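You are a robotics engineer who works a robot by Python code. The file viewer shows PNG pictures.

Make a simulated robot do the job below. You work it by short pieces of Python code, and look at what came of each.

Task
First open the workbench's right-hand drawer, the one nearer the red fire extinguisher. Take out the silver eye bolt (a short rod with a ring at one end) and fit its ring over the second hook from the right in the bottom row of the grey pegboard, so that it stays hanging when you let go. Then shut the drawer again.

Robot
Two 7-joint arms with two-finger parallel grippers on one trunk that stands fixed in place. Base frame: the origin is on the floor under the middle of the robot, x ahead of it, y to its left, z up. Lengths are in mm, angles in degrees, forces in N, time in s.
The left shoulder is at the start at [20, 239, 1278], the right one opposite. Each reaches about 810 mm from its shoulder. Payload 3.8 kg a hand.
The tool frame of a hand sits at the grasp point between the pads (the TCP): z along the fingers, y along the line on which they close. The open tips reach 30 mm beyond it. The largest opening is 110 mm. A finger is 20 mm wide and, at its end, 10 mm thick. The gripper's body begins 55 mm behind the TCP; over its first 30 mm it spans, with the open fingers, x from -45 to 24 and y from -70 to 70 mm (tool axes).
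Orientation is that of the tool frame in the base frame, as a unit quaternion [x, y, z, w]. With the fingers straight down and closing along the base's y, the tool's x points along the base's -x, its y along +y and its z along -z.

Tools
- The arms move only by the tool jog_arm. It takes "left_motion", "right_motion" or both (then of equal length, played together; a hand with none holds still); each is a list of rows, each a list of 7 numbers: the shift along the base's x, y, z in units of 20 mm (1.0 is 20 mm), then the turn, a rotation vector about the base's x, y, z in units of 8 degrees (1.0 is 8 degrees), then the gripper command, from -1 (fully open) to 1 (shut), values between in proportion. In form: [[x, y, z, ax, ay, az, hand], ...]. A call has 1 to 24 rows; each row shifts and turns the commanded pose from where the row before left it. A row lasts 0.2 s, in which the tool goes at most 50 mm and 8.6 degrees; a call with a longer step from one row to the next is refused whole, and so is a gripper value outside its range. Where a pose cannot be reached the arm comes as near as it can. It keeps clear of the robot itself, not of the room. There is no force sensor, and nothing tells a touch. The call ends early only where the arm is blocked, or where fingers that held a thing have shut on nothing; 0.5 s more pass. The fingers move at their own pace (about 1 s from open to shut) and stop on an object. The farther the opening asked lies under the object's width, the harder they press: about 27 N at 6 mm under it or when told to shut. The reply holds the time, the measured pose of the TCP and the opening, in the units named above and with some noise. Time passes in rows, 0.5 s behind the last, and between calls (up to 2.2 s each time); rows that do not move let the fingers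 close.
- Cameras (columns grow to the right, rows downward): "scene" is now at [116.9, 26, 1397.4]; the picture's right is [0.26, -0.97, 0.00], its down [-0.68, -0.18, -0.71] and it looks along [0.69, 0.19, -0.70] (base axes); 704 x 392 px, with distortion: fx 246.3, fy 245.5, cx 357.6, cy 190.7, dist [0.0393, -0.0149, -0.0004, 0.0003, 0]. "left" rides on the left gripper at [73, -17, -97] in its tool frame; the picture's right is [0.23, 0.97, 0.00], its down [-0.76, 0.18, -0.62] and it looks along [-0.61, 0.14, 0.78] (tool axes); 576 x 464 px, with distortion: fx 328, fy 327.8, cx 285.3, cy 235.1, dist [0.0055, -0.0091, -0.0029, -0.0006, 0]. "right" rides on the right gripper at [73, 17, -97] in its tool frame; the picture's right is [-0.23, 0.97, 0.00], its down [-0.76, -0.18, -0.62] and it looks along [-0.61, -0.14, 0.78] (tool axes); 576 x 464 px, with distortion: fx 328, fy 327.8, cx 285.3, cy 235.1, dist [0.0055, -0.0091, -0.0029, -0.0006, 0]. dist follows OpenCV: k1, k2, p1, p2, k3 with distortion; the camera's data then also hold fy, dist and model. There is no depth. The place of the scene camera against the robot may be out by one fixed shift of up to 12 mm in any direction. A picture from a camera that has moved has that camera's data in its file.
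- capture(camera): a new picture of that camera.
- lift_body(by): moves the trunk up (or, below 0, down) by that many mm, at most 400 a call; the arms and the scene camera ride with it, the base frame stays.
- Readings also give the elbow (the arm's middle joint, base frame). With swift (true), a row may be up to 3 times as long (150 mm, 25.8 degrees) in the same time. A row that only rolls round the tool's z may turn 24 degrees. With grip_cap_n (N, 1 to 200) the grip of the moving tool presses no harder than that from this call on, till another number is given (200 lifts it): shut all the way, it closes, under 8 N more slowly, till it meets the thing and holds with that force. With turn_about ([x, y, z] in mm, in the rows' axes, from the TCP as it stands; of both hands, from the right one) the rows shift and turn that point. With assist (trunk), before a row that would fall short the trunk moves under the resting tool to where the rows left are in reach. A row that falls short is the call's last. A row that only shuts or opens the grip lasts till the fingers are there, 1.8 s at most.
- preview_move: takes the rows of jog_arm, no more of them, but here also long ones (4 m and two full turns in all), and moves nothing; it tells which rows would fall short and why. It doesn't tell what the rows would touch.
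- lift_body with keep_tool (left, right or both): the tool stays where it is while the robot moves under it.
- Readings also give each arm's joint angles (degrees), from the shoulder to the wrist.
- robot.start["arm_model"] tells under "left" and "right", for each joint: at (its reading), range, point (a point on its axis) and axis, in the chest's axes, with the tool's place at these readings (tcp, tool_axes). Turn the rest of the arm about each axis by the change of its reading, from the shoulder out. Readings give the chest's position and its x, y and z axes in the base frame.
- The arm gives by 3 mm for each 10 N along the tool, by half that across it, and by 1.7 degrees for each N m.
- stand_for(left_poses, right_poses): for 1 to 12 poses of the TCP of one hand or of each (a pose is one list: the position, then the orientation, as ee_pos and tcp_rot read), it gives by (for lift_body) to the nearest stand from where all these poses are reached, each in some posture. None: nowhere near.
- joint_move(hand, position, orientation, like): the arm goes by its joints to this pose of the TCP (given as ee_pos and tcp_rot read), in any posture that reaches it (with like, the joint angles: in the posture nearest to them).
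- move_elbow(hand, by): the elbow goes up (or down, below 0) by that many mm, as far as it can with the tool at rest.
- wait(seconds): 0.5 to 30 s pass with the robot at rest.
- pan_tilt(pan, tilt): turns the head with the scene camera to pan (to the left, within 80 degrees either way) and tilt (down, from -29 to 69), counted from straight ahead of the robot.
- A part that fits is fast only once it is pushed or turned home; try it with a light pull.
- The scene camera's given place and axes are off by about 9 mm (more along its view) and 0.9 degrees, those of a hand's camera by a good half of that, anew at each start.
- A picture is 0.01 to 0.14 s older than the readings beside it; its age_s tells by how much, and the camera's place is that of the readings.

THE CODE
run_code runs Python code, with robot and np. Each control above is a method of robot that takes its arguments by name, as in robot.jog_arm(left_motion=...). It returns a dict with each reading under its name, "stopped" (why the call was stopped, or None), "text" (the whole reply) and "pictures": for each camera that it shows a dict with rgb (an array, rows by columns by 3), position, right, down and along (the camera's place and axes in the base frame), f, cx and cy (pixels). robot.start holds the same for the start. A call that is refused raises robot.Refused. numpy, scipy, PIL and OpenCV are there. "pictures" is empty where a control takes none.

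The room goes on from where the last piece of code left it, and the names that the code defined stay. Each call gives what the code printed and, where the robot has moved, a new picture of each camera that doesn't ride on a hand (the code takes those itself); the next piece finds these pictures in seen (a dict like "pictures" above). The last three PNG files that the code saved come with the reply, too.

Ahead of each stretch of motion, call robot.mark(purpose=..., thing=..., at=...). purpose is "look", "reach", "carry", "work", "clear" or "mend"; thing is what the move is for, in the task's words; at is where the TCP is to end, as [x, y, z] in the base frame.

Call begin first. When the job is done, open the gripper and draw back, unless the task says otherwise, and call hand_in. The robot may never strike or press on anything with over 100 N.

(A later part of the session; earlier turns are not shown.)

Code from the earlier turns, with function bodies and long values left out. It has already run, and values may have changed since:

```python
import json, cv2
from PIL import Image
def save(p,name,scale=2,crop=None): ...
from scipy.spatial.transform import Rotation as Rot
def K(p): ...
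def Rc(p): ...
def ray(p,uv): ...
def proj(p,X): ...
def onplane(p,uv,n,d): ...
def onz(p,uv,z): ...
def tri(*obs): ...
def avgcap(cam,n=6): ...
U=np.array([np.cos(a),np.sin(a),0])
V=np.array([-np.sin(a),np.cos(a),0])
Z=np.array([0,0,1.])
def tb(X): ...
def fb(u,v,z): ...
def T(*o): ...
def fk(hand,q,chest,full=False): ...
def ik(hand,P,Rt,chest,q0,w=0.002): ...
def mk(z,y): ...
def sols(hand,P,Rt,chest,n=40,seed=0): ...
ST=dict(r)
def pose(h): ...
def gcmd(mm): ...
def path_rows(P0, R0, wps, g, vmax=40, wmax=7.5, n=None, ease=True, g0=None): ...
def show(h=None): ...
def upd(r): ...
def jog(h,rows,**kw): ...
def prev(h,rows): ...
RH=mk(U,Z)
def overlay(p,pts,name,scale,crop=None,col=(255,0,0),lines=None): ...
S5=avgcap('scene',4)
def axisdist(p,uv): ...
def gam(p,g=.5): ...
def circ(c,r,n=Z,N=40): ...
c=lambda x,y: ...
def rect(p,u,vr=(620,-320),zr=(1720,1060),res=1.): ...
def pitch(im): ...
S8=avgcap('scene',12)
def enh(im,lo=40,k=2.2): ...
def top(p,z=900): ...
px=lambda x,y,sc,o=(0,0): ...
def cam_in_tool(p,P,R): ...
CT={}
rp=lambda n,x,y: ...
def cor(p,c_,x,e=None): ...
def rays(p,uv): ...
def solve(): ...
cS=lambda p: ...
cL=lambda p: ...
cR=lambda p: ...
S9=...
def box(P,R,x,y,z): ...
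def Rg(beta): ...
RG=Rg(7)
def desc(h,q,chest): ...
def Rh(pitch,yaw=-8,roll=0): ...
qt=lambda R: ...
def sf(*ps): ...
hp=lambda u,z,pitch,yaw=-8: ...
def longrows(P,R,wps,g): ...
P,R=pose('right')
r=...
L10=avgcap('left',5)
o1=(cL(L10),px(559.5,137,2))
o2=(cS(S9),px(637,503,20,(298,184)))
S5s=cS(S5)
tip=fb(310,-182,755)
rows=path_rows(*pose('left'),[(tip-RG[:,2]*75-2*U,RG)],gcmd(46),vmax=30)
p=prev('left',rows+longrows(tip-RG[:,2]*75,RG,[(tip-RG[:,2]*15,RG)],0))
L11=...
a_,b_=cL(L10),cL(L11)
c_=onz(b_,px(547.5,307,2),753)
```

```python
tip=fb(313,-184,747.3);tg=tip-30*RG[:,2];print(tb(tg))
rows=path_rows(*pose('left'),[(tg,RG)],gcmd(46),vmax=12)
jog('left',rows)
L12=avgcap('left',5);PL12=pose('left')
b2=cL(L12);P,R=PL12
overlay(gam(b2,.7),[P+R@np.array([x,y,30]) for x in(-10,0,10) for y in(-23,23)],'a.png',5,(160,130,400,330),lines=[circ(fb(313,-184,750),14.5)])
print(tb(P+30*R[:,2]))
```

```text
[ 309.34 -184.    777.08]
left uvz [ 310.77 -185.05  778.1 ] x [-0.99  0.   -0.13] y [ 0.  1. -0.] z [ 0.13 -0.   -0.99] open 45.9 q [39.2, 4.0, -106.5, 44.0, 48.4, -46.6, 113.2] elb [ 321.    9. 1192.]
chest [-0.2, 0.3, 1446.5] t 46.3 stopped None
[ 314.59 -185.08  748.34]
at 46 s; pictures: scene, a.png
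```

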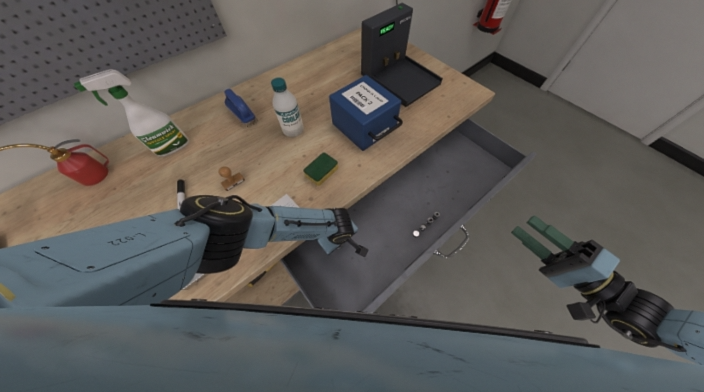

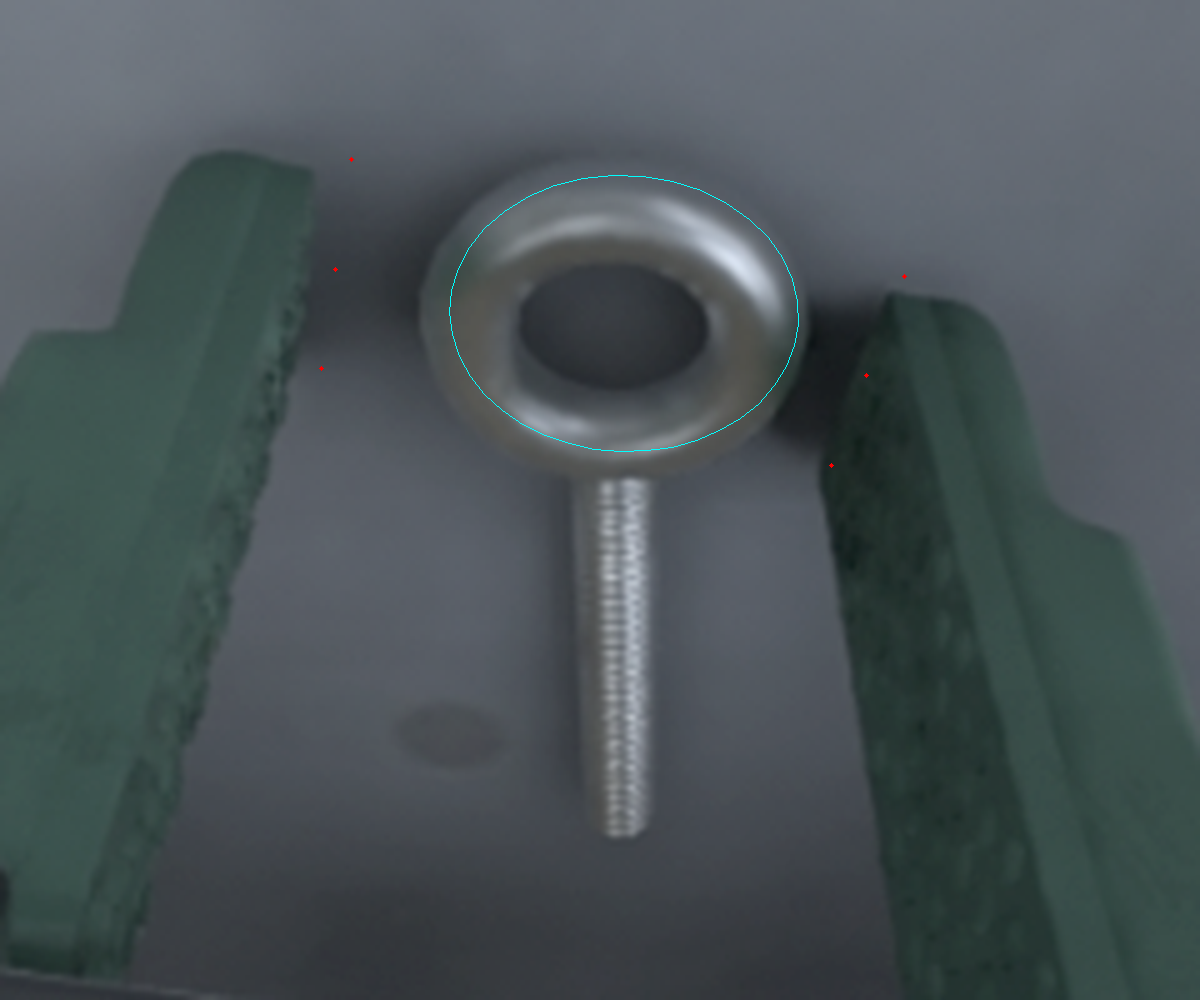

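```python
print('ring',T((b_,px(547.5,309,2)),(b2,px(614,324,5,(160,130)))))
print('spot',T((b_,px(498,456,2)),(b2,px(450,737,5,(160,130)))))
LT=cL(CT['L'])
for z in(24,27,30): print(onz(LT,px(614,324,5,(160,130)),z))
d=-1.5*U+1.5*V-2.5*Z
jog('left',[list(d/20)+[0,0,0,gcmd(46)]])
L13=avgcap('left',5)
def shift(p1,p2,box_):
    x0,y0,x1,y1=box_;g1=p1['rgb'].mean(2).astype(np.float32);g2=p2['rgb'].mean(2).astype(np.float32)
    cc=cv2.matchTemplate(cv2.resize(g2[y0-15:y1+15,x0-15:x1+15],None,fx=4,fy=4,interpolation=cv2.INTER_CUBIC),cv2.resize(g1[y0:y1,x0:x1],None,fx=4,fy=4,interpolation=cv2.INTER_CUBIC),cv2.TM_CCOEFF_NORMED)
    j,k=np.unravel_index(cc.argmax(),cc.shape);return k/4-15,j/4-15,cc.max()
print(shift(L12,L13,(245,165,320,225)),shift(L12,L13,(235,265,295,300)))
X=np.array([2,0,27.])
print('expected',proj(LT,X-RG.T@d)-proj(LT,X),'without z',proj(LT,X-RG.T@(d*[1,1,0]))-proj(LT,X))
save(gam(L13,.7),'a.png',5,(160,130,400,330))
```

```text
ring (array([ 313.38, -184.37,  749.57]), array([0.37, 0.37]))
spot (array([ 369.55, -189.42,  752.51]), array([0.38, 0.38]))
[ 4.07  1.56 24.  ]
[ 2.28  1.98 27.  ]
[ 0.48  2.4  30.  ]
left uvz [ 310.63 -184.91  778.1 ] x [-0.99  0.   -0.13] y [ 0.  1. -0.] z [ 0.13 -0.   -0.99] open 46.1 q [39.2, 4.0, -106.6, 44.0, 48.2, -46.6, 113.4] elb [ 321.    9. 1192.]
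chest [-0.4, 0.3, 1446.5] t 46.7 stopped None
(np.float64(0.0), np.float64(0.5), np.float32(0.99436796)) (np.float64(0.25), np.float64(0.0), np.float32(0.98775333))
expected [[-4.61  5.95]] without z [[-4.33  2.08]]
at 47 s; pictures: scene, a.png
```

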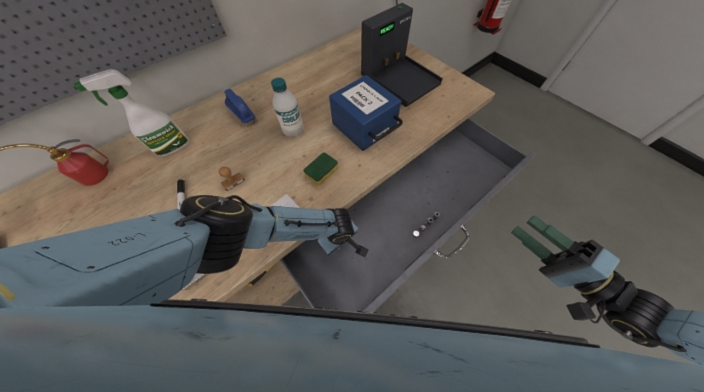

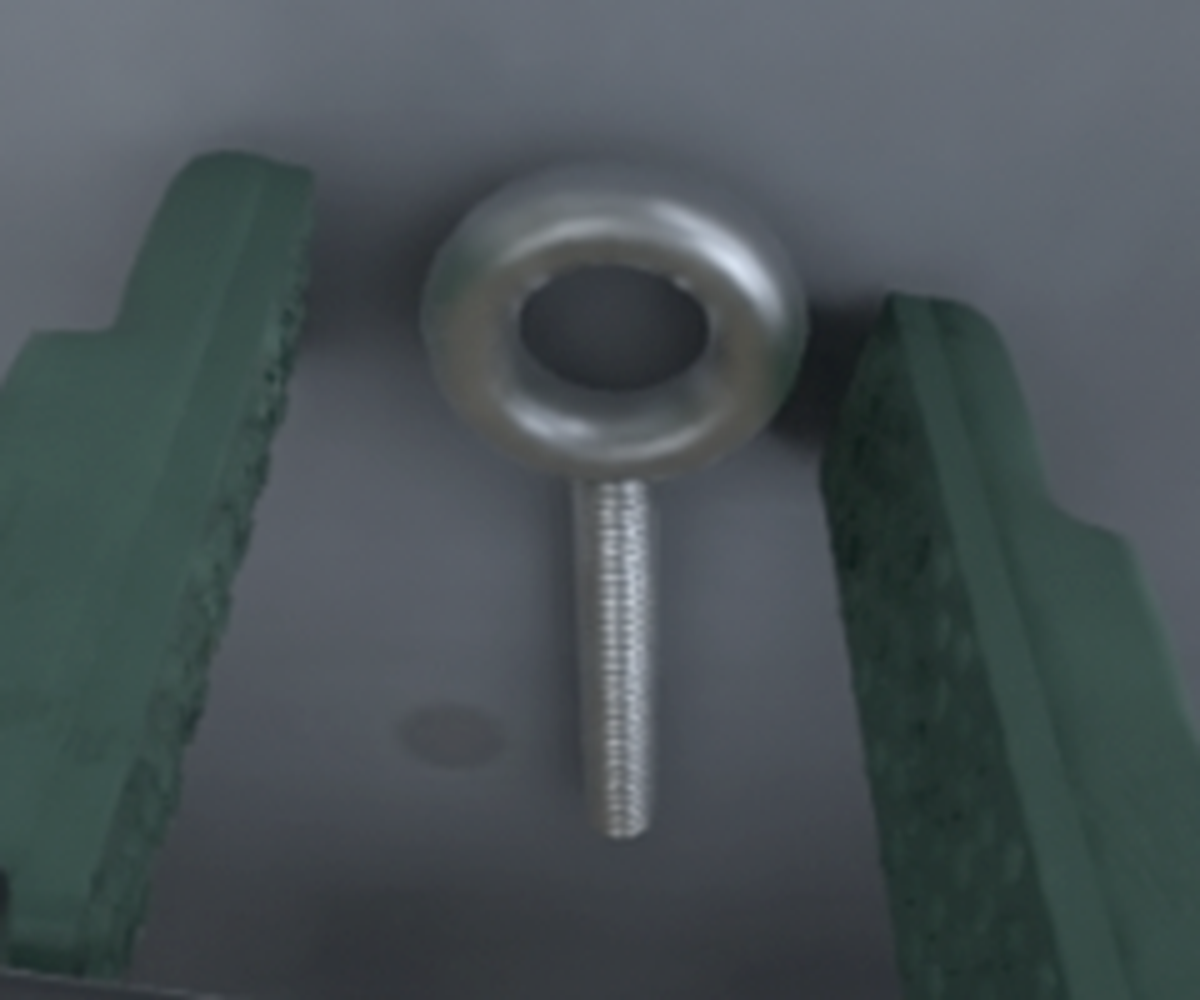

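```python
jog('left',[[0,0,0,0,0,0,1]])
L14=avgcap('left',3);save(gam(L14,.7),'a.png',4,(160,130,400,330))
if 24<ST['left_opening']<36:
    robot.mark(purpose='carry',thing='silver eye bolt',at=fb(950,38,1390).tolist())
    P,R=pose('left')
    jog('left',path_rows(P,R,[(P+8*Z-U,R),(P+35*Z-15*U,R)],1,vmax=12))
    L15=avgcap('left',5);save(gam(L15,.7),'b.png',4,(160,130,400,330))
```

```text
left uvz [ 309.5  -183.49  777.5 ] x [-0.99  0.01 -0.12] y [ 0.01  1.   -0.  ] z [ 0.12 -0.   -0.99] open 29.9 q [39.2, 4.1, -106.5, 44.3, 48.4, -46.7, 113.2] elb [ 319.   13. 1192.]
chest [-0.7, 0.3, 1446.4] t 47.5 stopped None
left uvz [ 294.58 -183.56  809.3 ] x [-0.99  0.01 -0.12] y [ 0.01  1.   -0.  ] z [ 0.12 -0.   -0.99] open 29.9 q [43.2, 8.8, -108.5, 59.5, 45.5, -53.4, 122.1] elb [ 352.   20. 1204.]
chest [-0.1, 0.3, 1446.2] t 48.8 stopped None
at 49 s; pictures: scene, a.png, b.png
```

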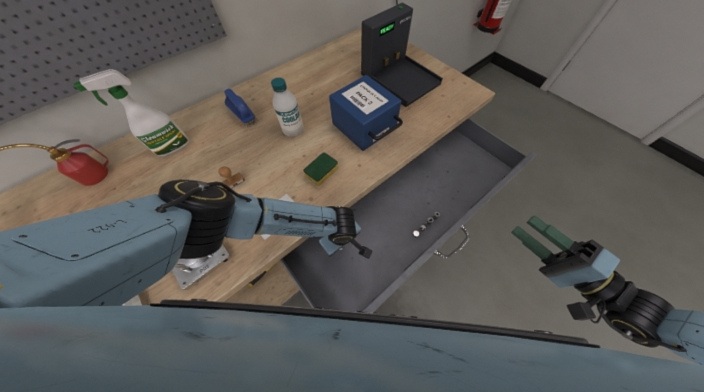

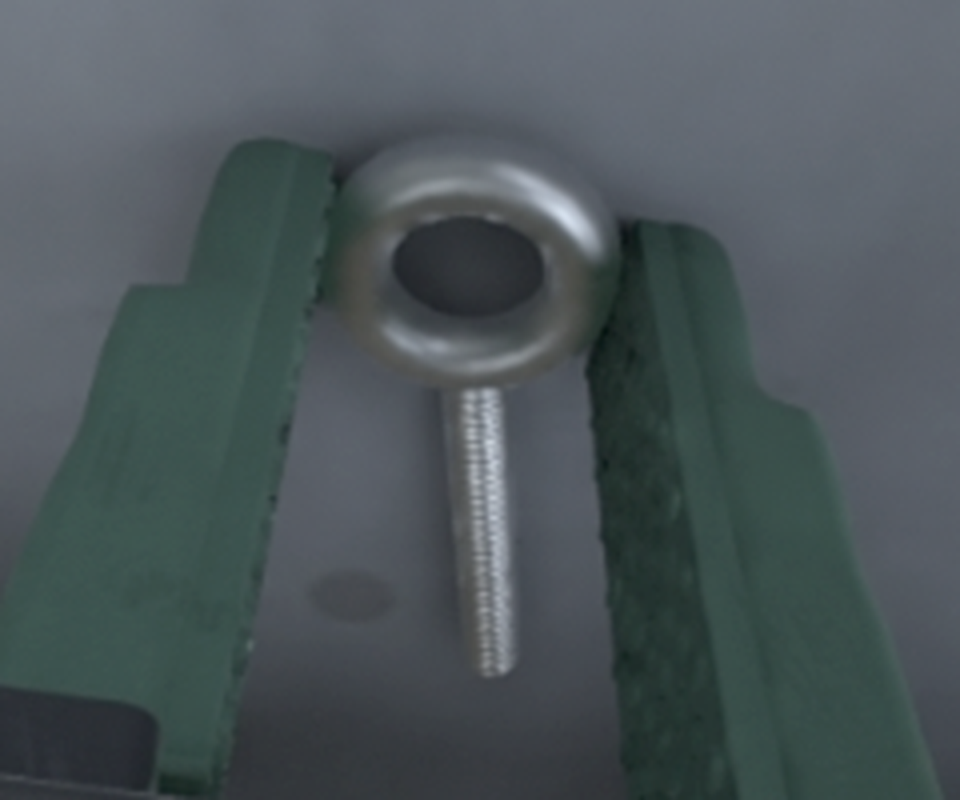

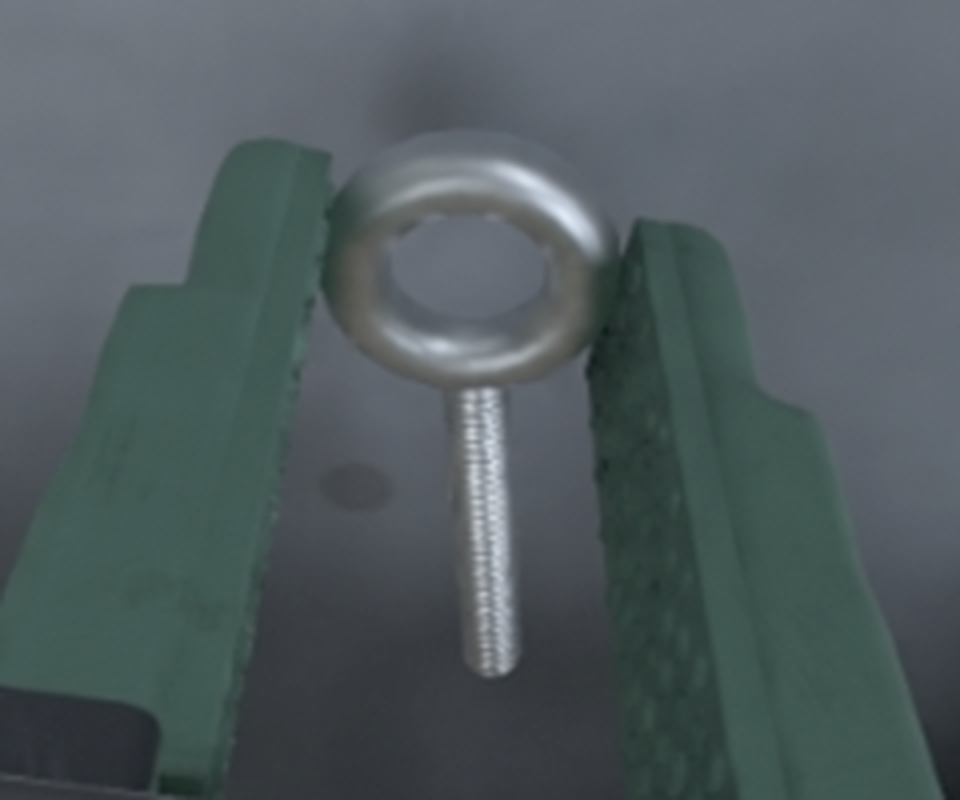

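```python
for z in(24,26,28): print(onz(LT,px(469,266,4,(160,130)),z))
RC=onz(LT,px(469,266,4,(160,130)),26)
nT=RG.T@Z
END=onplane(LT,px(493,664,4,(160,130)),nT,nT@RC);print(END,np.linalg.norm(END-RC),np.degrees(np.arctan2(END[1]-RC[1],RC[0]-END[0])))
def torus(c,n,R=12,r=4):
    n=n/np.linalg.norm(n);return [circ(c+n*r*np.sin(t),R+r*np.cos(t),n) for t in np.linspace(0,2*np.pi,8,endpoint=False)]
LT['rgb']=gam(L15,.7)['rgb'];overlay(LT,[RC],'a.png',8,(220,150,340,250),lines=torus(RC,nT))
def ringpose(u,v,z,R): return (fb(u,v,z)-R@RC,R)
wps=[(fb(256,-183,880),RG),(fb(262,-180,985),RG),(fb(390,-155,1150),Rh(70,-10,-115)),(fb(600,-100,1300),Rh(42,-12,-55)),ringpose(850,-25,1402,Rh(14,-12,0))]
print([ (tb(R[:,0]),tb(R[:,2])) for P,R in wps])
chest=np.array(ST['chest position']);q=np.array(ST['left_joint angles'])
rows=path_rows(*pose('left'),wps,1,vmax=36,wmax=7)
P,R=pose('left')
for i,w in enumerate(rows):
    P=P+np.array(w[:3])*20;R=Rot.from_rotvec(np.radians(np.array(w[3:6])*8)).as_matrix()@R
    q,e=ik('left',P,R,chest,q,.01)
    if i%3==0 or i==len(rows)-1: print(i,round(e,1),desc('left',q,chest),'end',tb(P+R@END).round())
ext=[ringpose(915,35,1425,Rh(32,-8)),ringpose(950,35,1400,Rh(32,-8)),ringpose(962,35,1384,Rh(30,-8)),ringpose(985,35,1376,Rh(15,-8))]
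prev('left',longrows(*pose('left'),wps+ext,1));
```

```text
[ 2.79 -0.43 24.  ]
[ 1.58 -0.18 26.  ]
[ 0.36  0.06 28.  ]
[-66.76  18.23  34.39] 71.27340021872824 15.081375930828832
[(array([-0.99, -0.  , -0.12]), array([ 0.12,  0.  , -0.99])), (array([-0.99, -0.  , -0.12]), array([ 0.12,  0.  , -0.99])), (array([-0.23,  0.96, -0.14]), array([ 0.34, -0.06, -0.94])), (array([0.55, 0.72, 0.43]), array([ 0.73, -0.15, -0.67])), (array([ 0.24, -0.05,  0.97]), array([ 0.95, -0.2 , -0.24]))]
0 0.0 q[  44.   10. -109.   65.   44.  -57.  125.] elb[ 357.   21. 1208.] wr[ 258. -183. 1013.] tip[ 285. -184.  795.] end [ 352. -166.  799.]
3 0.0 q[  53.   17. -107.   92.   45.  -73.  136.] elb[ 404.   28. 1247.] wr[ 234. -182. 1118.] tip[ 261. -182.  900.] end [ 328. -164.  904.]
6 0.0 q[  62.   21. -105.  107.   51.  -82.  130.] elb[ 437.   26. 1293.] wr[ 240. -180. 1203.] tip[ 273. -178.  985.] end [ 342. -171.  991.]
9 0.0 q[  71.   24. -107.  113.   56.  -86.  112.] elb[ 459.   25. 1339.] wr[ 255. -175. 1250.] tip[ 304. -172. 1035.] end [ 370. -190. 1046.]
12 0.0 q[  80.   28. -110.  118.   59.  -85.   90.] elb[ 480.   41. 1384.] wr[ 284. -163. 1286.] tip[ 347. -165. 1075.] end [ 401. -206. 1087.]
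15 0.0 q[  89.   35. -113.  122.   60.  -83.   65.] elb[ 496.   74. 1428.] wr[ 322. -146. 1324.] tip[ 395. -158. 1117.] end [ 431. -216. 1128.]
18 0.0 q[  98.   39. -117.  123.   61.  -86.   42.] elb[ 501.   97. 1472.] wr[ 350. -137. 1361.] tip[ 453. -145. 1166.] end [ 469. -212. 1173.]
21 0.0 q[ 108.   46. -122.  124.   57.  -85.   16.] elb[ 501.  139. 1506.] wr[ 393. -116. 1393.] tip[ 525. -128. 1218.] end [ 521. -197. 1214.]
24 0.0 q[ 117.   54. -128.  122.   49.  -80.  -12.] elb[ 495.  194. 1524.] wr[ 446.  -82. 1421.] tip[ 601. -110. 1267.] end [ 579. -174. 1251.]
27 0.0 q[ 124.   58. -134.  115.   43.  -74.  -37.] elb[ 487.  224. 1534.] wr[ 499.  -59. 1439.] tip[ 677.  -87. 1312.] end [ 649. -140. 1277.]
30 0.0 q[ 129.   61. -141.  106.   34.  -66.  -59.] elb[ 481.  243. 1538.] wr[ 560.  -31. 1448.] tip[ 757.  -60. 1354.] end [ 731.  -97. 1302.]
33 0.0 q[ 131.   63. -145.   93.   23.  -50.  -77.] elb[ 479.  254. 1533.] wr[ 632.   10. 1452.] tip[ 839.  -31. 1393.] end [ 822.  -49. 1329.]
34 0.0 q[ 130.   63. -145.   90.   21.  -47.  -80.] elb[ 479.  255. 1532.] wr[ 645.   19. 1453.] tip[ 853.  -26. 1400.] end [ 838.  -41. 1334.]
9 every row is in reach
at 49 s; pictures: scene, a.png
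```

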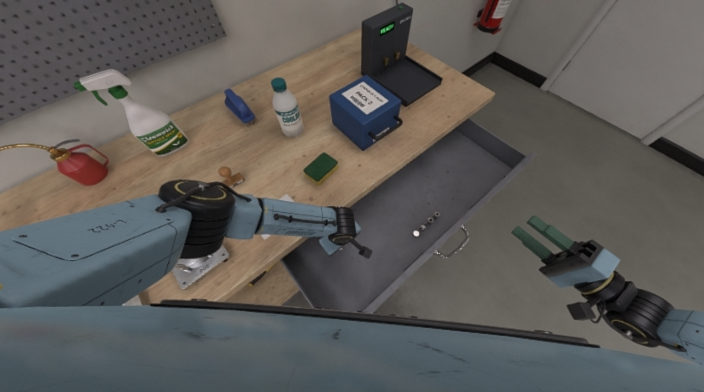

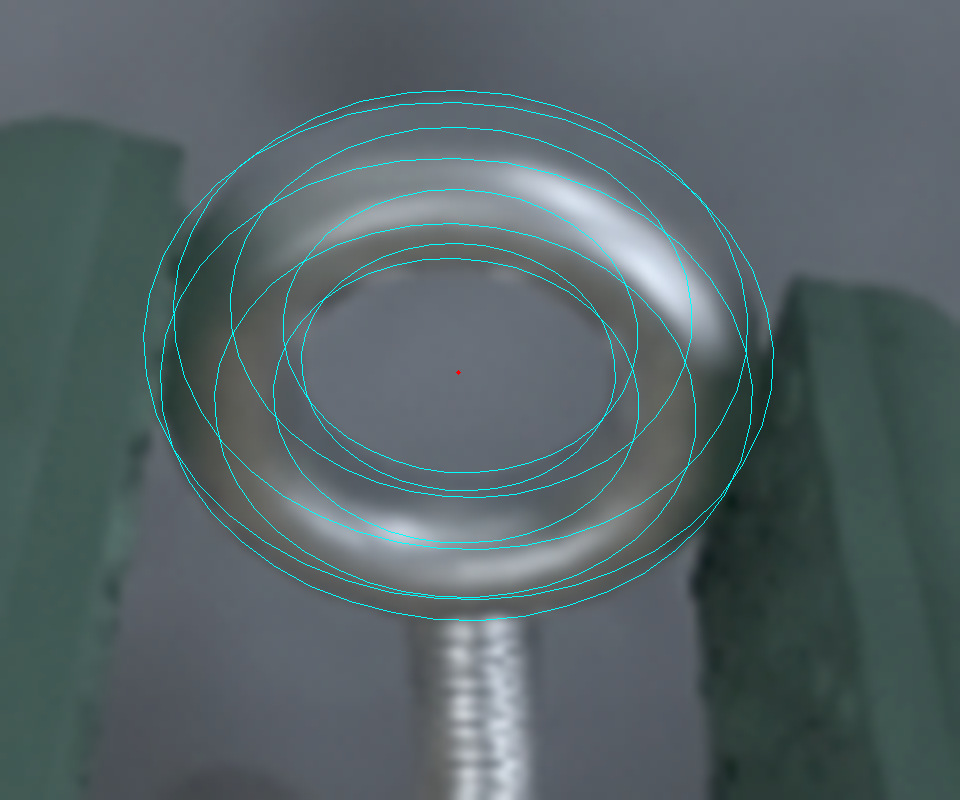

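```python
wps=[(fb(256,-183,870),RG),(fb(262,-180,985),RG),(fb(390,-155,1150),Rh(70,-10,-112)),(fb(600,-100,1300),Rh(42,-12,-46)),ringpose(850,-25,1402,Rh(14,-10,15))]
ext=[ringpose(915,35,1425,Rh(32,-6,15)),ringpose(950,35,1400,Rh(34,-6,15)),ringpose(962,35,1384,Rh(30,-6,15)),ringpose(985,35,1376,Rh(15,-6,15))]
p=prev('left',longrows(*pose('left'),wps+ext,1))
if 'every row' in p['text']:
    rows=path_rows(*pose('left'),wps,1,vmax=40,wmax=7.4);print(len(rows))
    robot.mark(purpose='carry',thing='silver eye bolt',at=ext[-1][0].tolist())
    jog('left',rows)
    upd(robot.pan_tilt(pan=8,tilt=10))
    L16=avgcap('left',6);PL16=pose('left');S16=avgcap('scene',10)
    save(L16,'a.png',2);save(S16,'b.png',5,(0,140,260,340))
```

```text
9 every row is in reach
35
left uvz [ 823.5   -20.36 1410.8 ] x [ 0.19 -0.29  0.94] y [-0.23 -0.94 -0.25] z [ 0.96 -0.17 -0.24] open 29.9 q [114.9, 68.3, -121.3, 89.9, 20.7, -52.8, -105.4] elb [ 483.  263. 1493.]
chest [1.0, -0.7, 1447.3] t 56.9 stopped None
at 58 s; pictures: scene, a.png, b.png
```

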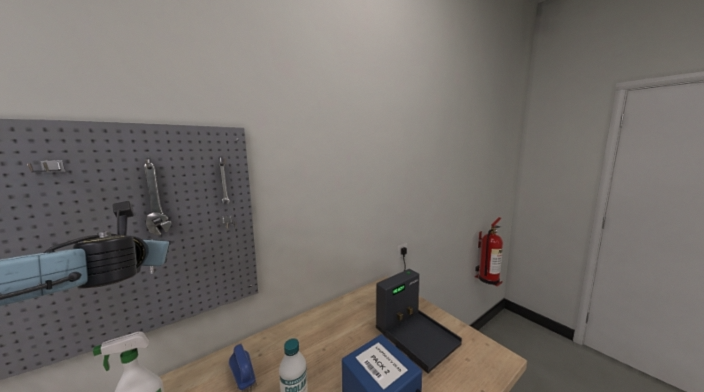

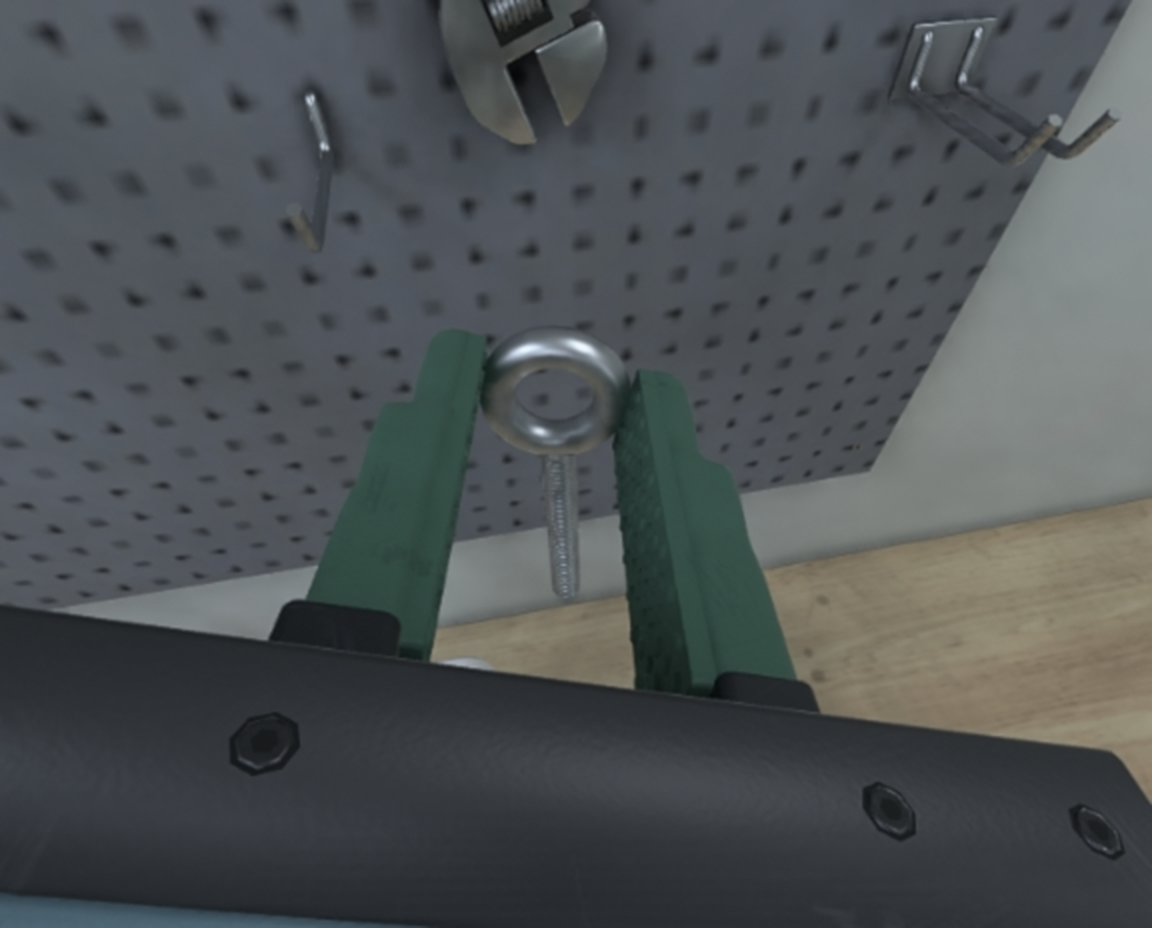

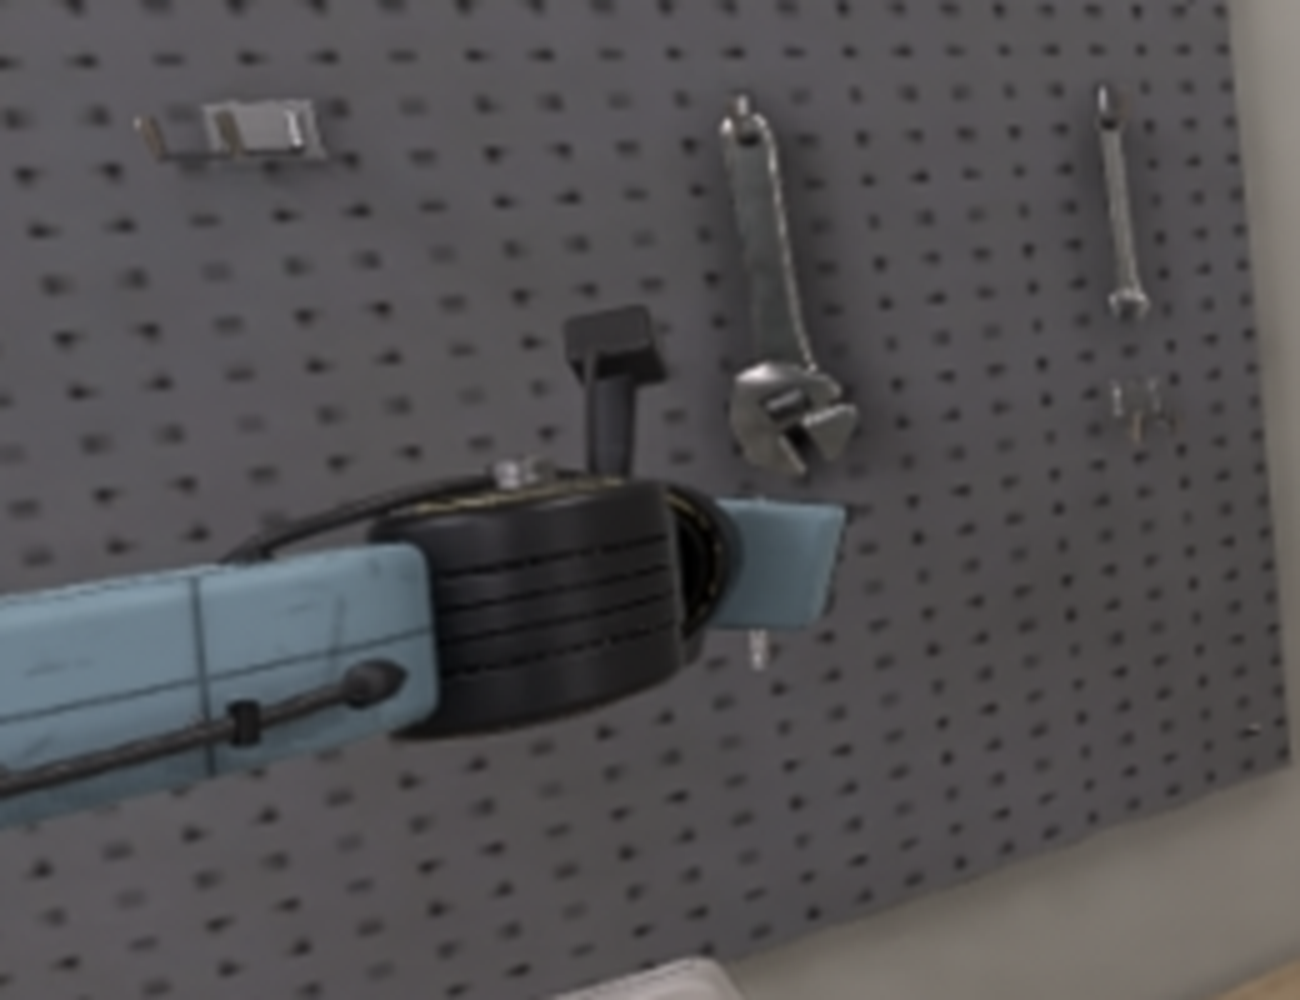

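```python
A=cL(L16)
print('corner',tb(onplane(A,px(871,471,2),U,1029)))
hb=tb(onplane(A,px(311,96,2),U,1027));print('top',hb)
for v in(33,35,37):
    print(v,[tb(onplane(A,px(*uv,2),V,v)) for uv in[(311,96),(326,153),(314,243),(294,211)]])
s8=lambda x,y:(cS(S8),proj(S8,fb(1040,100-(x-880)/4,1440-y/4))[0])
print(T((A,px(294,211,2)),s8(1118,172)),T((A,px(314,243,2)),s8(1128,256)))
q_=dict(L16);q_['rgb']=enh(L16['rgb'],35,2.5);save(q_,'a.png',10,(115,35,200,140))
Image.fromarray(enh(rect(A,1029,(200,-320),(1450,1060),.4),30,2.2)).save('b.png')
print(pitch(rect(A,1029,(-70,-290),(1360,1150),1)),pitch(rect(A,1029,(170,20),(1360,1150),1)))
```

```text
corner [1029.   -301.43 1079.98]
top [1027.     35.99 1397.48]
33 [array([1010.29,   33.  , 1404.09]), array([1004.71,   33.  , 1387.11]), array([ 941.79,   33.  , 1391.2 ]), array([ 933.44,   33.  , 1406.42])]
35 [array([1021.48,   35.  , 1399.66]), array([1015.65,   35.  , 1381.93]), array([ 949.96,   35.  , 1386.2 ]), array([ 941.24,   35.  , 1402.09])]
37 [array([1032.67,   37.  , 1395.23]), array([1026.6 ,   37.  , 1376.75]), array([ 958.12,   37.  , 1381.2 ]), array([ 949.04,   37.  , 1397.76])]
(array([ 944.86,   35.26, 1399.99]), array([0.66, 0.66])) (array([ 958.81,   35.76, 1380.64]), array([1.4, 1.4]))
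[array([25.46, -0.02]), array([25.52, 90.06])] [array([25.61,  0.01]), array([25.51, 89.79])]
at 58 s; pictures: a.png, b.png
```

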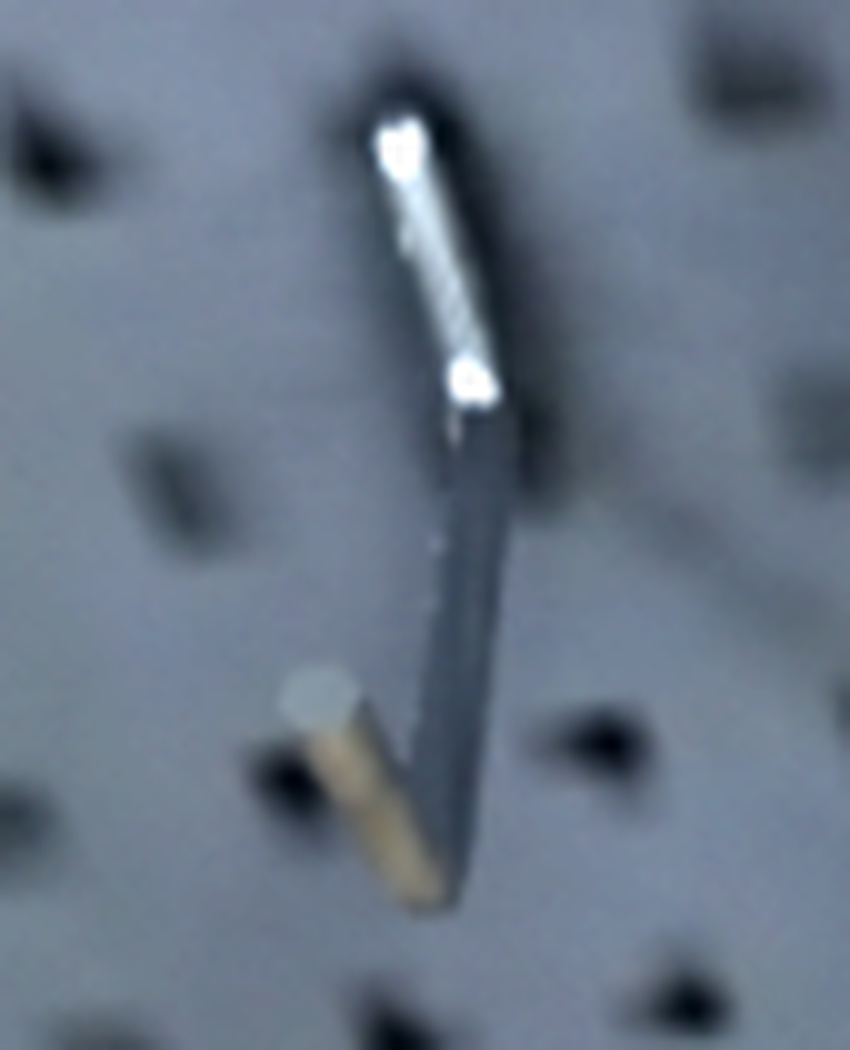

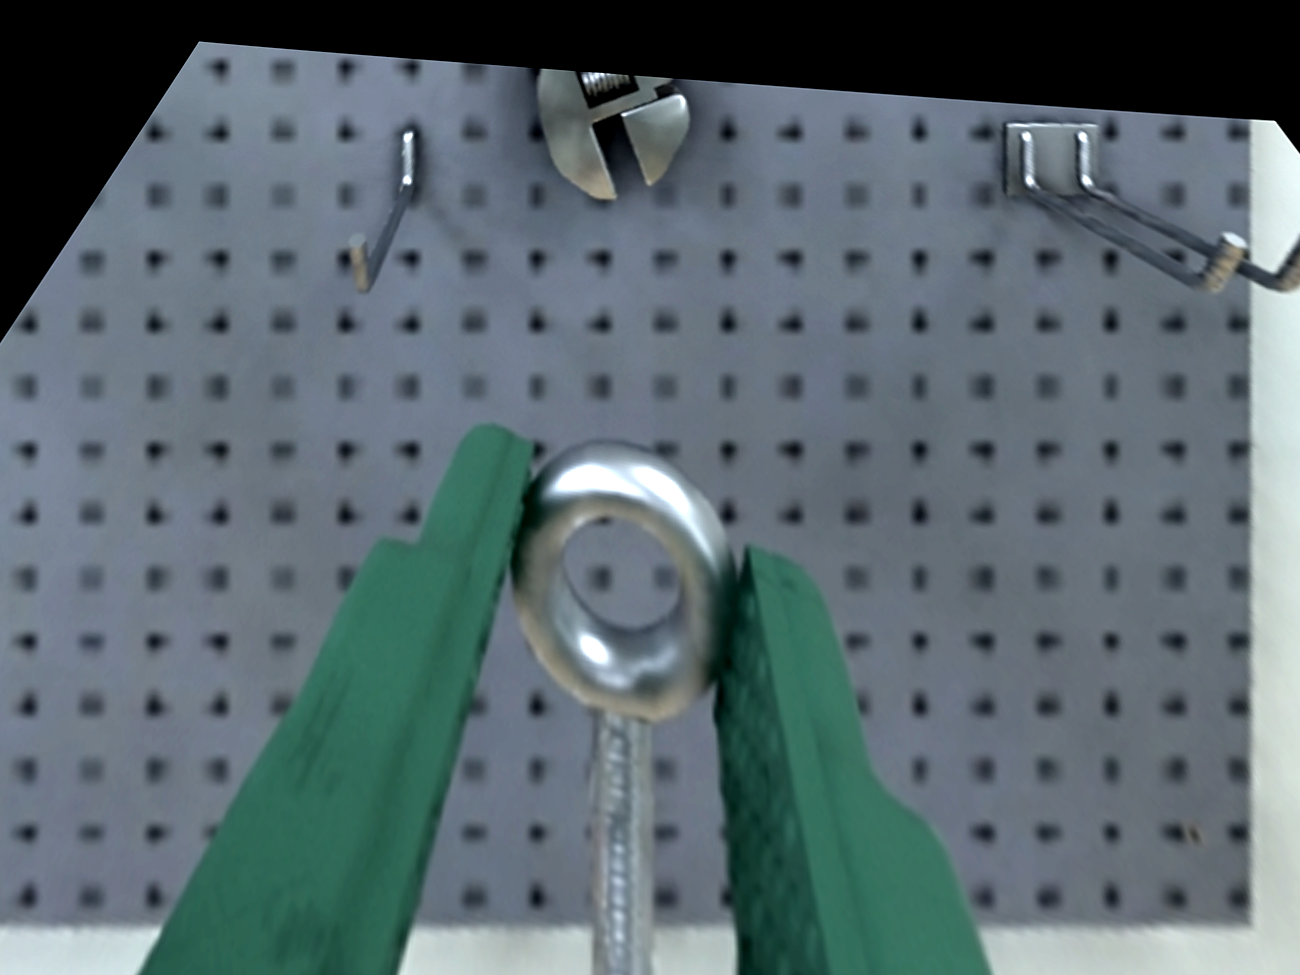

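```python
TIPH=np.array([945.5,36,1399.5]);dirH=np.array([-.5,0,.866])
R1=Rh(37,-4,15)
print('ring axis',tb(R1@nT),'shank',tb(R1@(END-RC))/71)
w=ringpose(*(TIPH+25*dirH),R1)
ext=[ringpose(*TIPH,R1),ringpose(953,36,1387,Rh(34,-4,15)),ringpose(985,36,1381,Rh(12,-4,15))]
p=prev('left',longrows(*pose('left'),[w]+ext,1))
if 'every row' in p['text']:
    jog('left',path_rows(*pose('left'),[w],1,vmax=20,wmax=4))
    L17=avgcap('left',8);PL17=pose('left');P,R=PL17
    print('ring',tb(P+R@RC))
    A2=cL(L17)
    HK=np.array([fb(*TIPH),fb(955,36,1383),fb(1025,36,1377),fb(1026,36,1398)])
    q_=dict(A2);q_['rgb']=enh(L17['rgb'],25,1.8)
    overlay(q_,[],'a.png',6,(200,50,370,260),lines=[HK]);save(L17,'b.png',2)
```

```text
ring axis [-0.86  0.09  0.5 ] shank [-0.5   0.03 -0.87]
4 every row is in reach
left uvz [ 910.47   35.92 1434.5 ] x [ 0.56 -0.3   0.77] y [-0.22 -0.95 -0.21] z [ 0.8  -0.06 -0.6 ] open 29.9 q [113.5, 53.9, -116.7, 45.2, 73.5, -49.7, -154.6] elb [ 498.  189. 1518.]
chest [1.0, -0.3, 1447.3] t 60.3 stopped None
ring [ 932.12   34.19 1420.12]
at 60 s; pictures: scene, a.png, b.png
```

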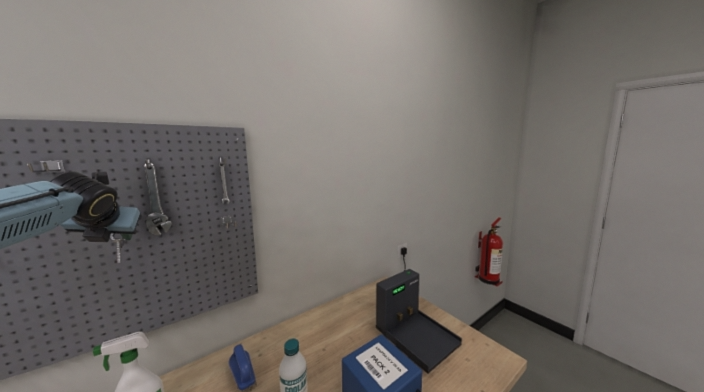

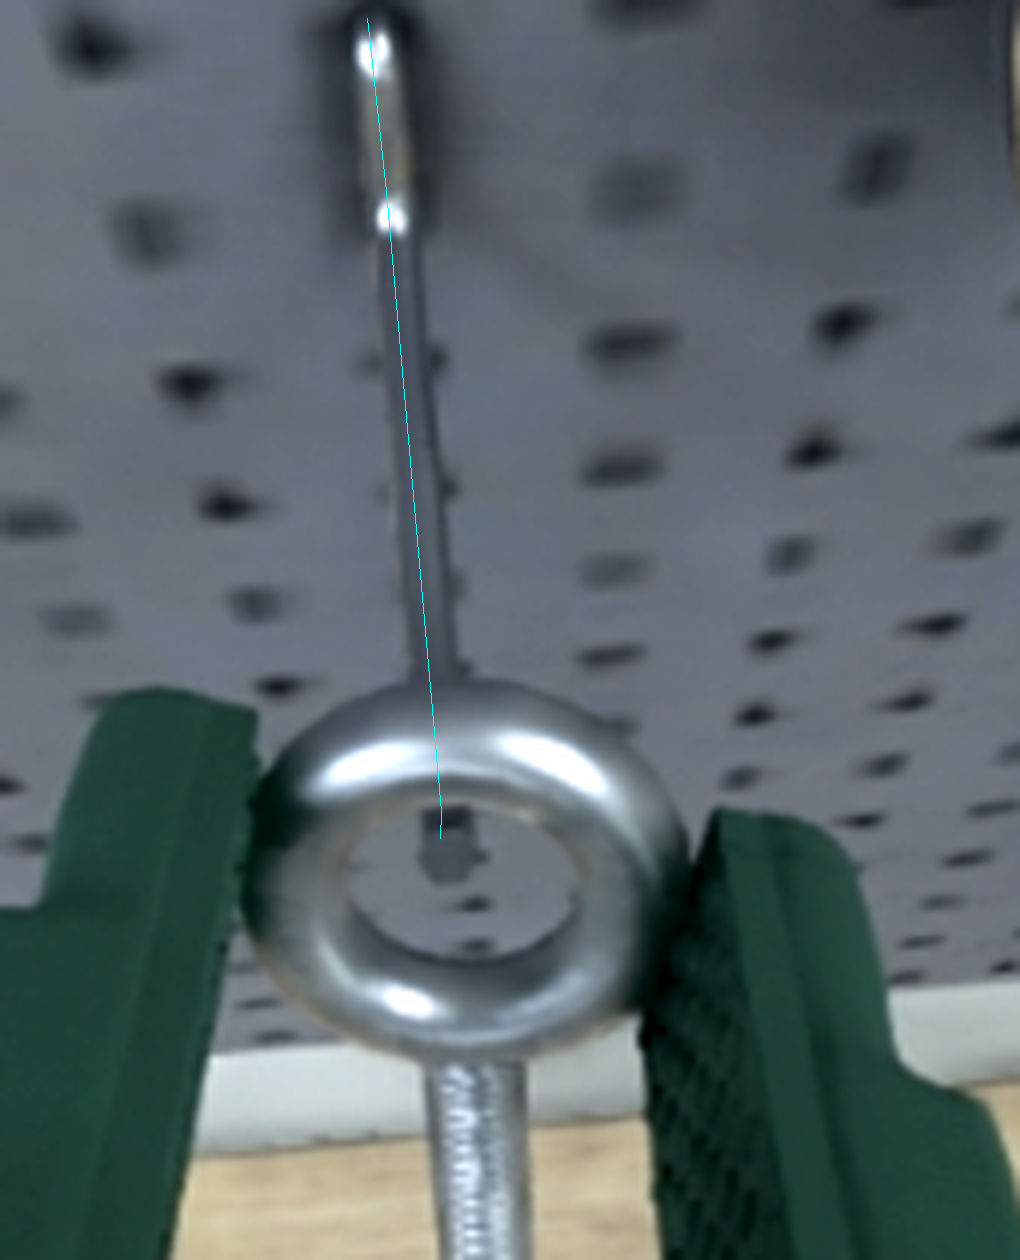

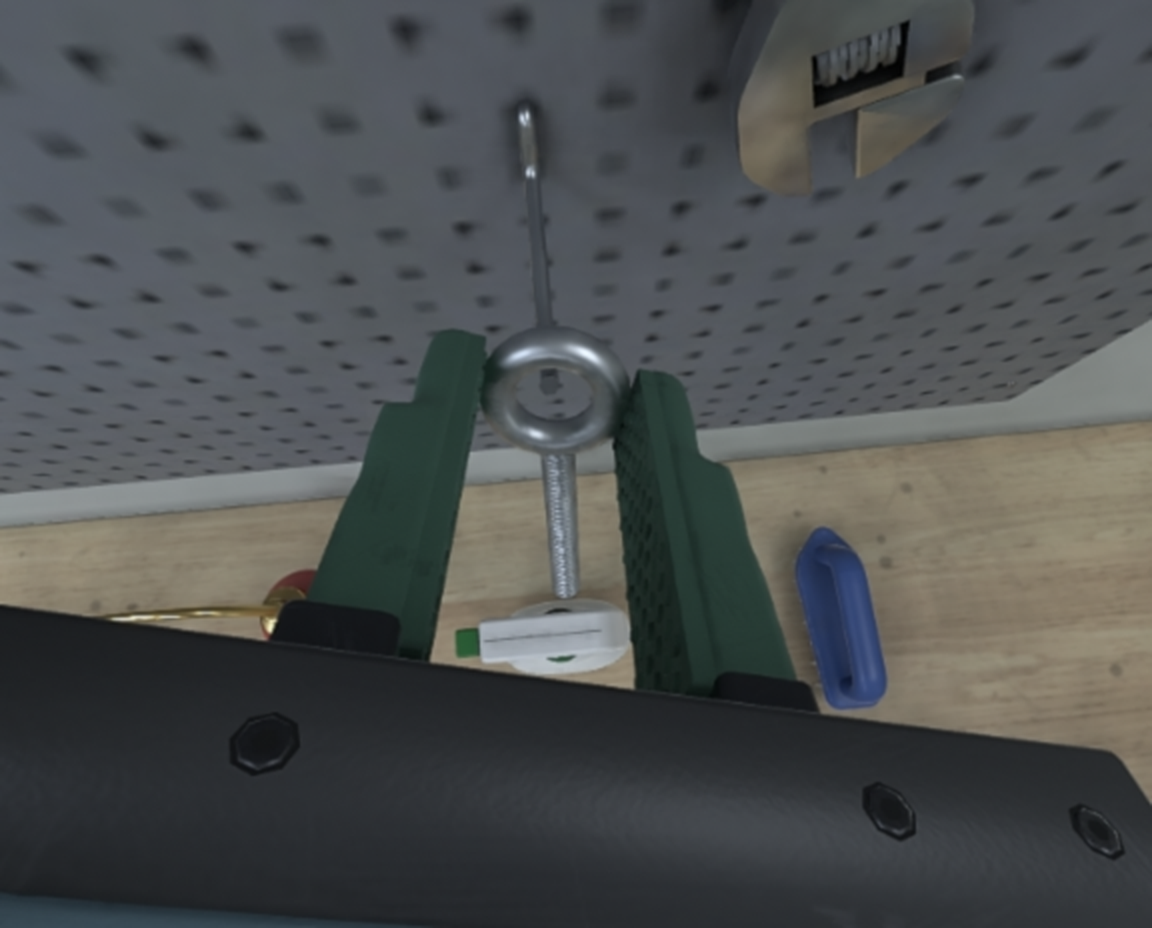

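```python
def viaTool(p,PR):
    P,R=PR;q=dict(p);q['position']=P+R@LT['position']
    for k in('right','down','along'): q[k]=R@LT[k]
    return q
t16=px(320,698,10,(115,35));t17=px(447,855,6,(200,50))
print(T((A,t16),(A2,t17)),T((viaTool(L16,PL16),t16),(viaTool(L17,PL17),t17)))
print('base',T((A,px(474,382,10,(115,35))),(A2,px(392,218,6,(200,50)))))
o,d=ray(A2,px(469,266,4,(160,130)));print('ring by picture pose',tb(o+d*np.linalg.norm(RC-LT['position'])))
S17=avgcap('scene',12)
P,R=PL17
q_=cS(S17);q_['rgb']=enh(S17['rgb'],20,1.8)
overlay(q_,[],'a.png',20,(95,220,145,270),lines=[HK,circ(P+R@RC,12,R@nT)])
save(q_,'b.png',20,(95,220,145,270))
```

```text
(array([ 943.3 ,   35.48, 1401.34]), array([0.09, 0.09])) (array([ 942.69,   35.3 , 1398.8 ]), array([0.25, 0.25]))
base (array([1016.36,   35.19, 1383.91]), array([0.38, 0.38]))
ring by picture pose [ 933.44   34.31 1420.93]
at 60 s; pictures: a.png, b.png
```

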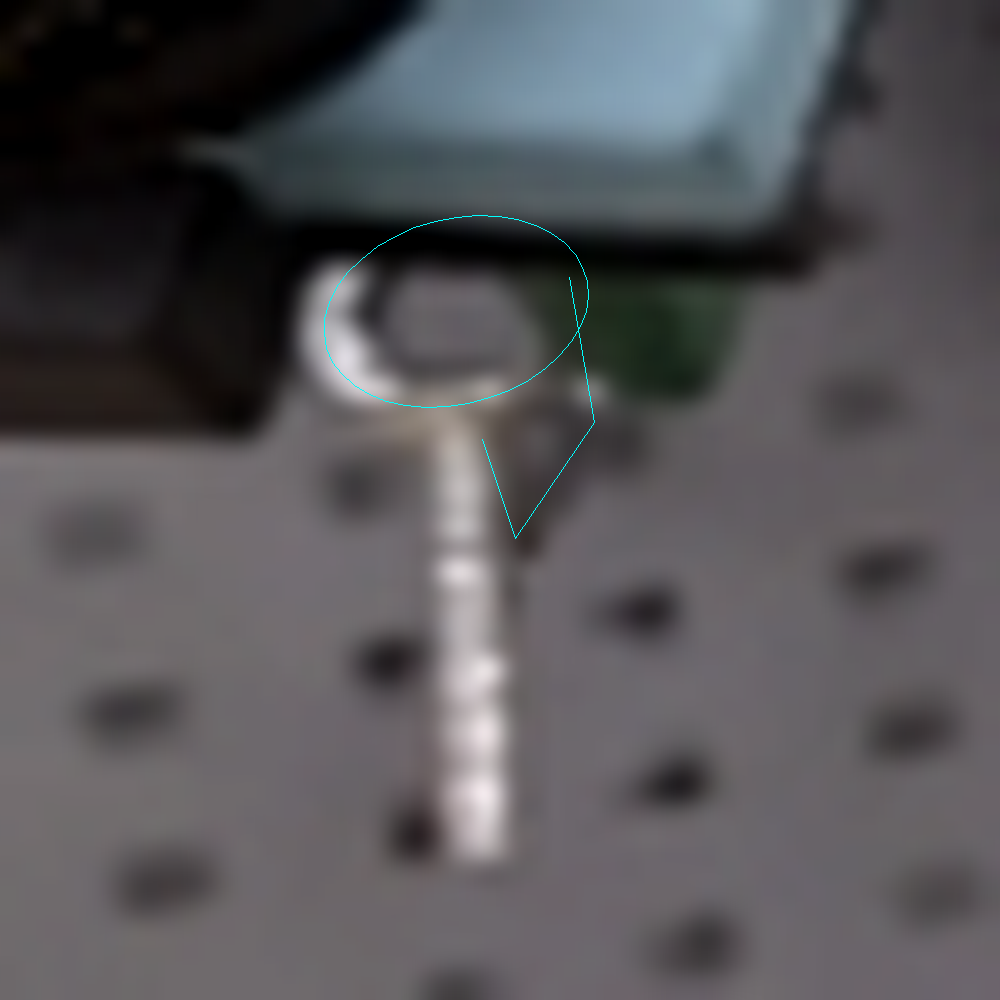

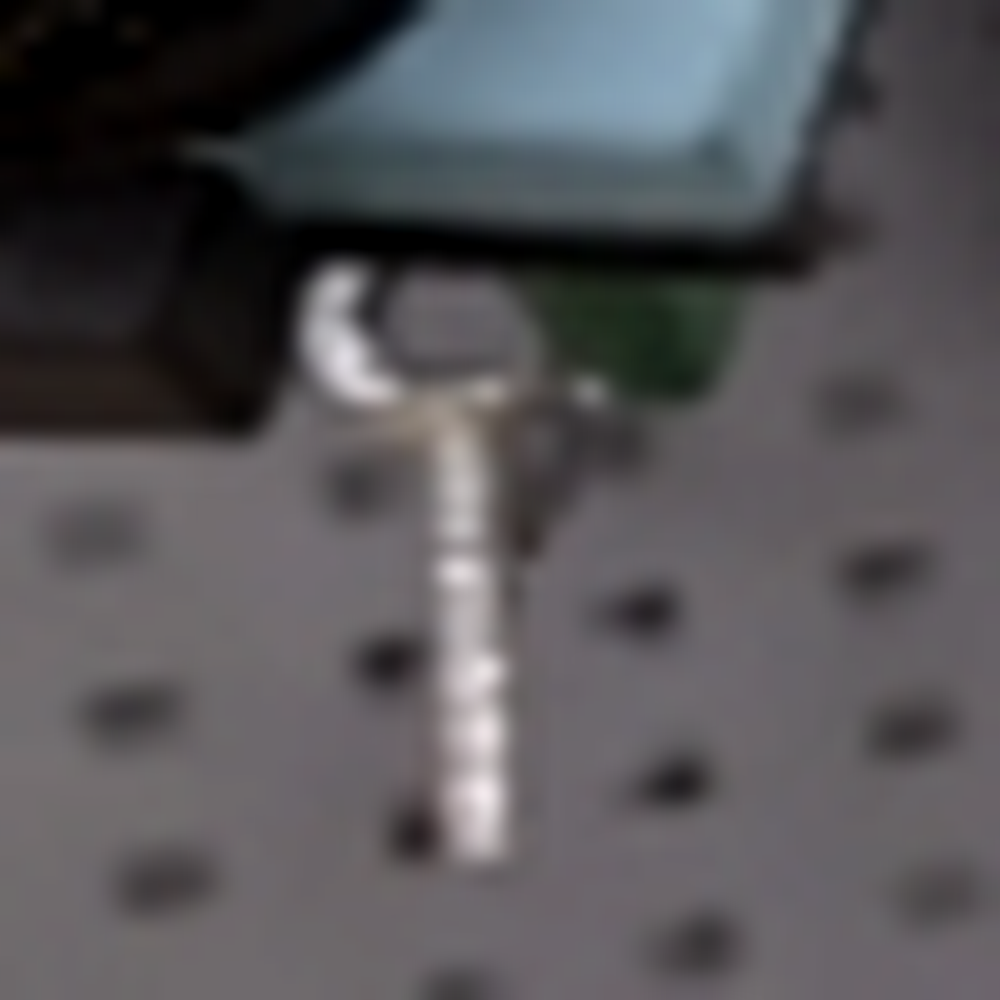

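```python
P,R=pose('left')
d1=fb(10.2,1.1,-20.5);d2=d1+fb(3.8,0,-6.5)
jog('left',path_rows(P,R,[(P+d1,R),(P+d2,R)],1,vmax=6))
L18=avgcap('left',8);PL18=pose('left');P,R=PL18;print('ring',tb(P+R@RC))
HK=np.array([fb(943,35.4,1400),fb(952.5,35.4,1383),fb(1025,35.4,1377),fb(1026,35.4,1398)])
def views(L,nm='a.png'):
    q_=cL(L);q_['rgb']=enh(L['rgb'],25,1.8);save(q_,nm,7,(200,110,360,260))
views(L18)
S18=avgcap('scene',10);q_=cS(S18);q_['rgb']=enh(S18['rgb'],20,1.8);save(q_,'b.png',16,(95,220,145,280))
print(shift(L17,L18,(268,235,295,305)), (proj(cL(L18),HK[:2])+.5-[200,110])*7)
```

```text
left uvz [ 925.67   37.83 1404.8 ] x [ 0.56 -0.3   0.77] y [-0.22 -0.95 -0.21] z [ 0.8  -0.05 -0.6 ] open 29.9 q [107.9, 51.8, -115.0, 38.7, 76.0, -45.5, -157.5] elb [ 503.  168. 1503.]
chest [1.1, -0.3, 1447.3] t 61.8 stopped None
ring [ 947.37   36.14 1390.49]
(np.float64(0.0), np.float64(0.0), np.float32(0.8746749)) [[537.52 651.25]
 [536.52 603.26]]
at 62 s; pictures: scene, a.png, b.png
```

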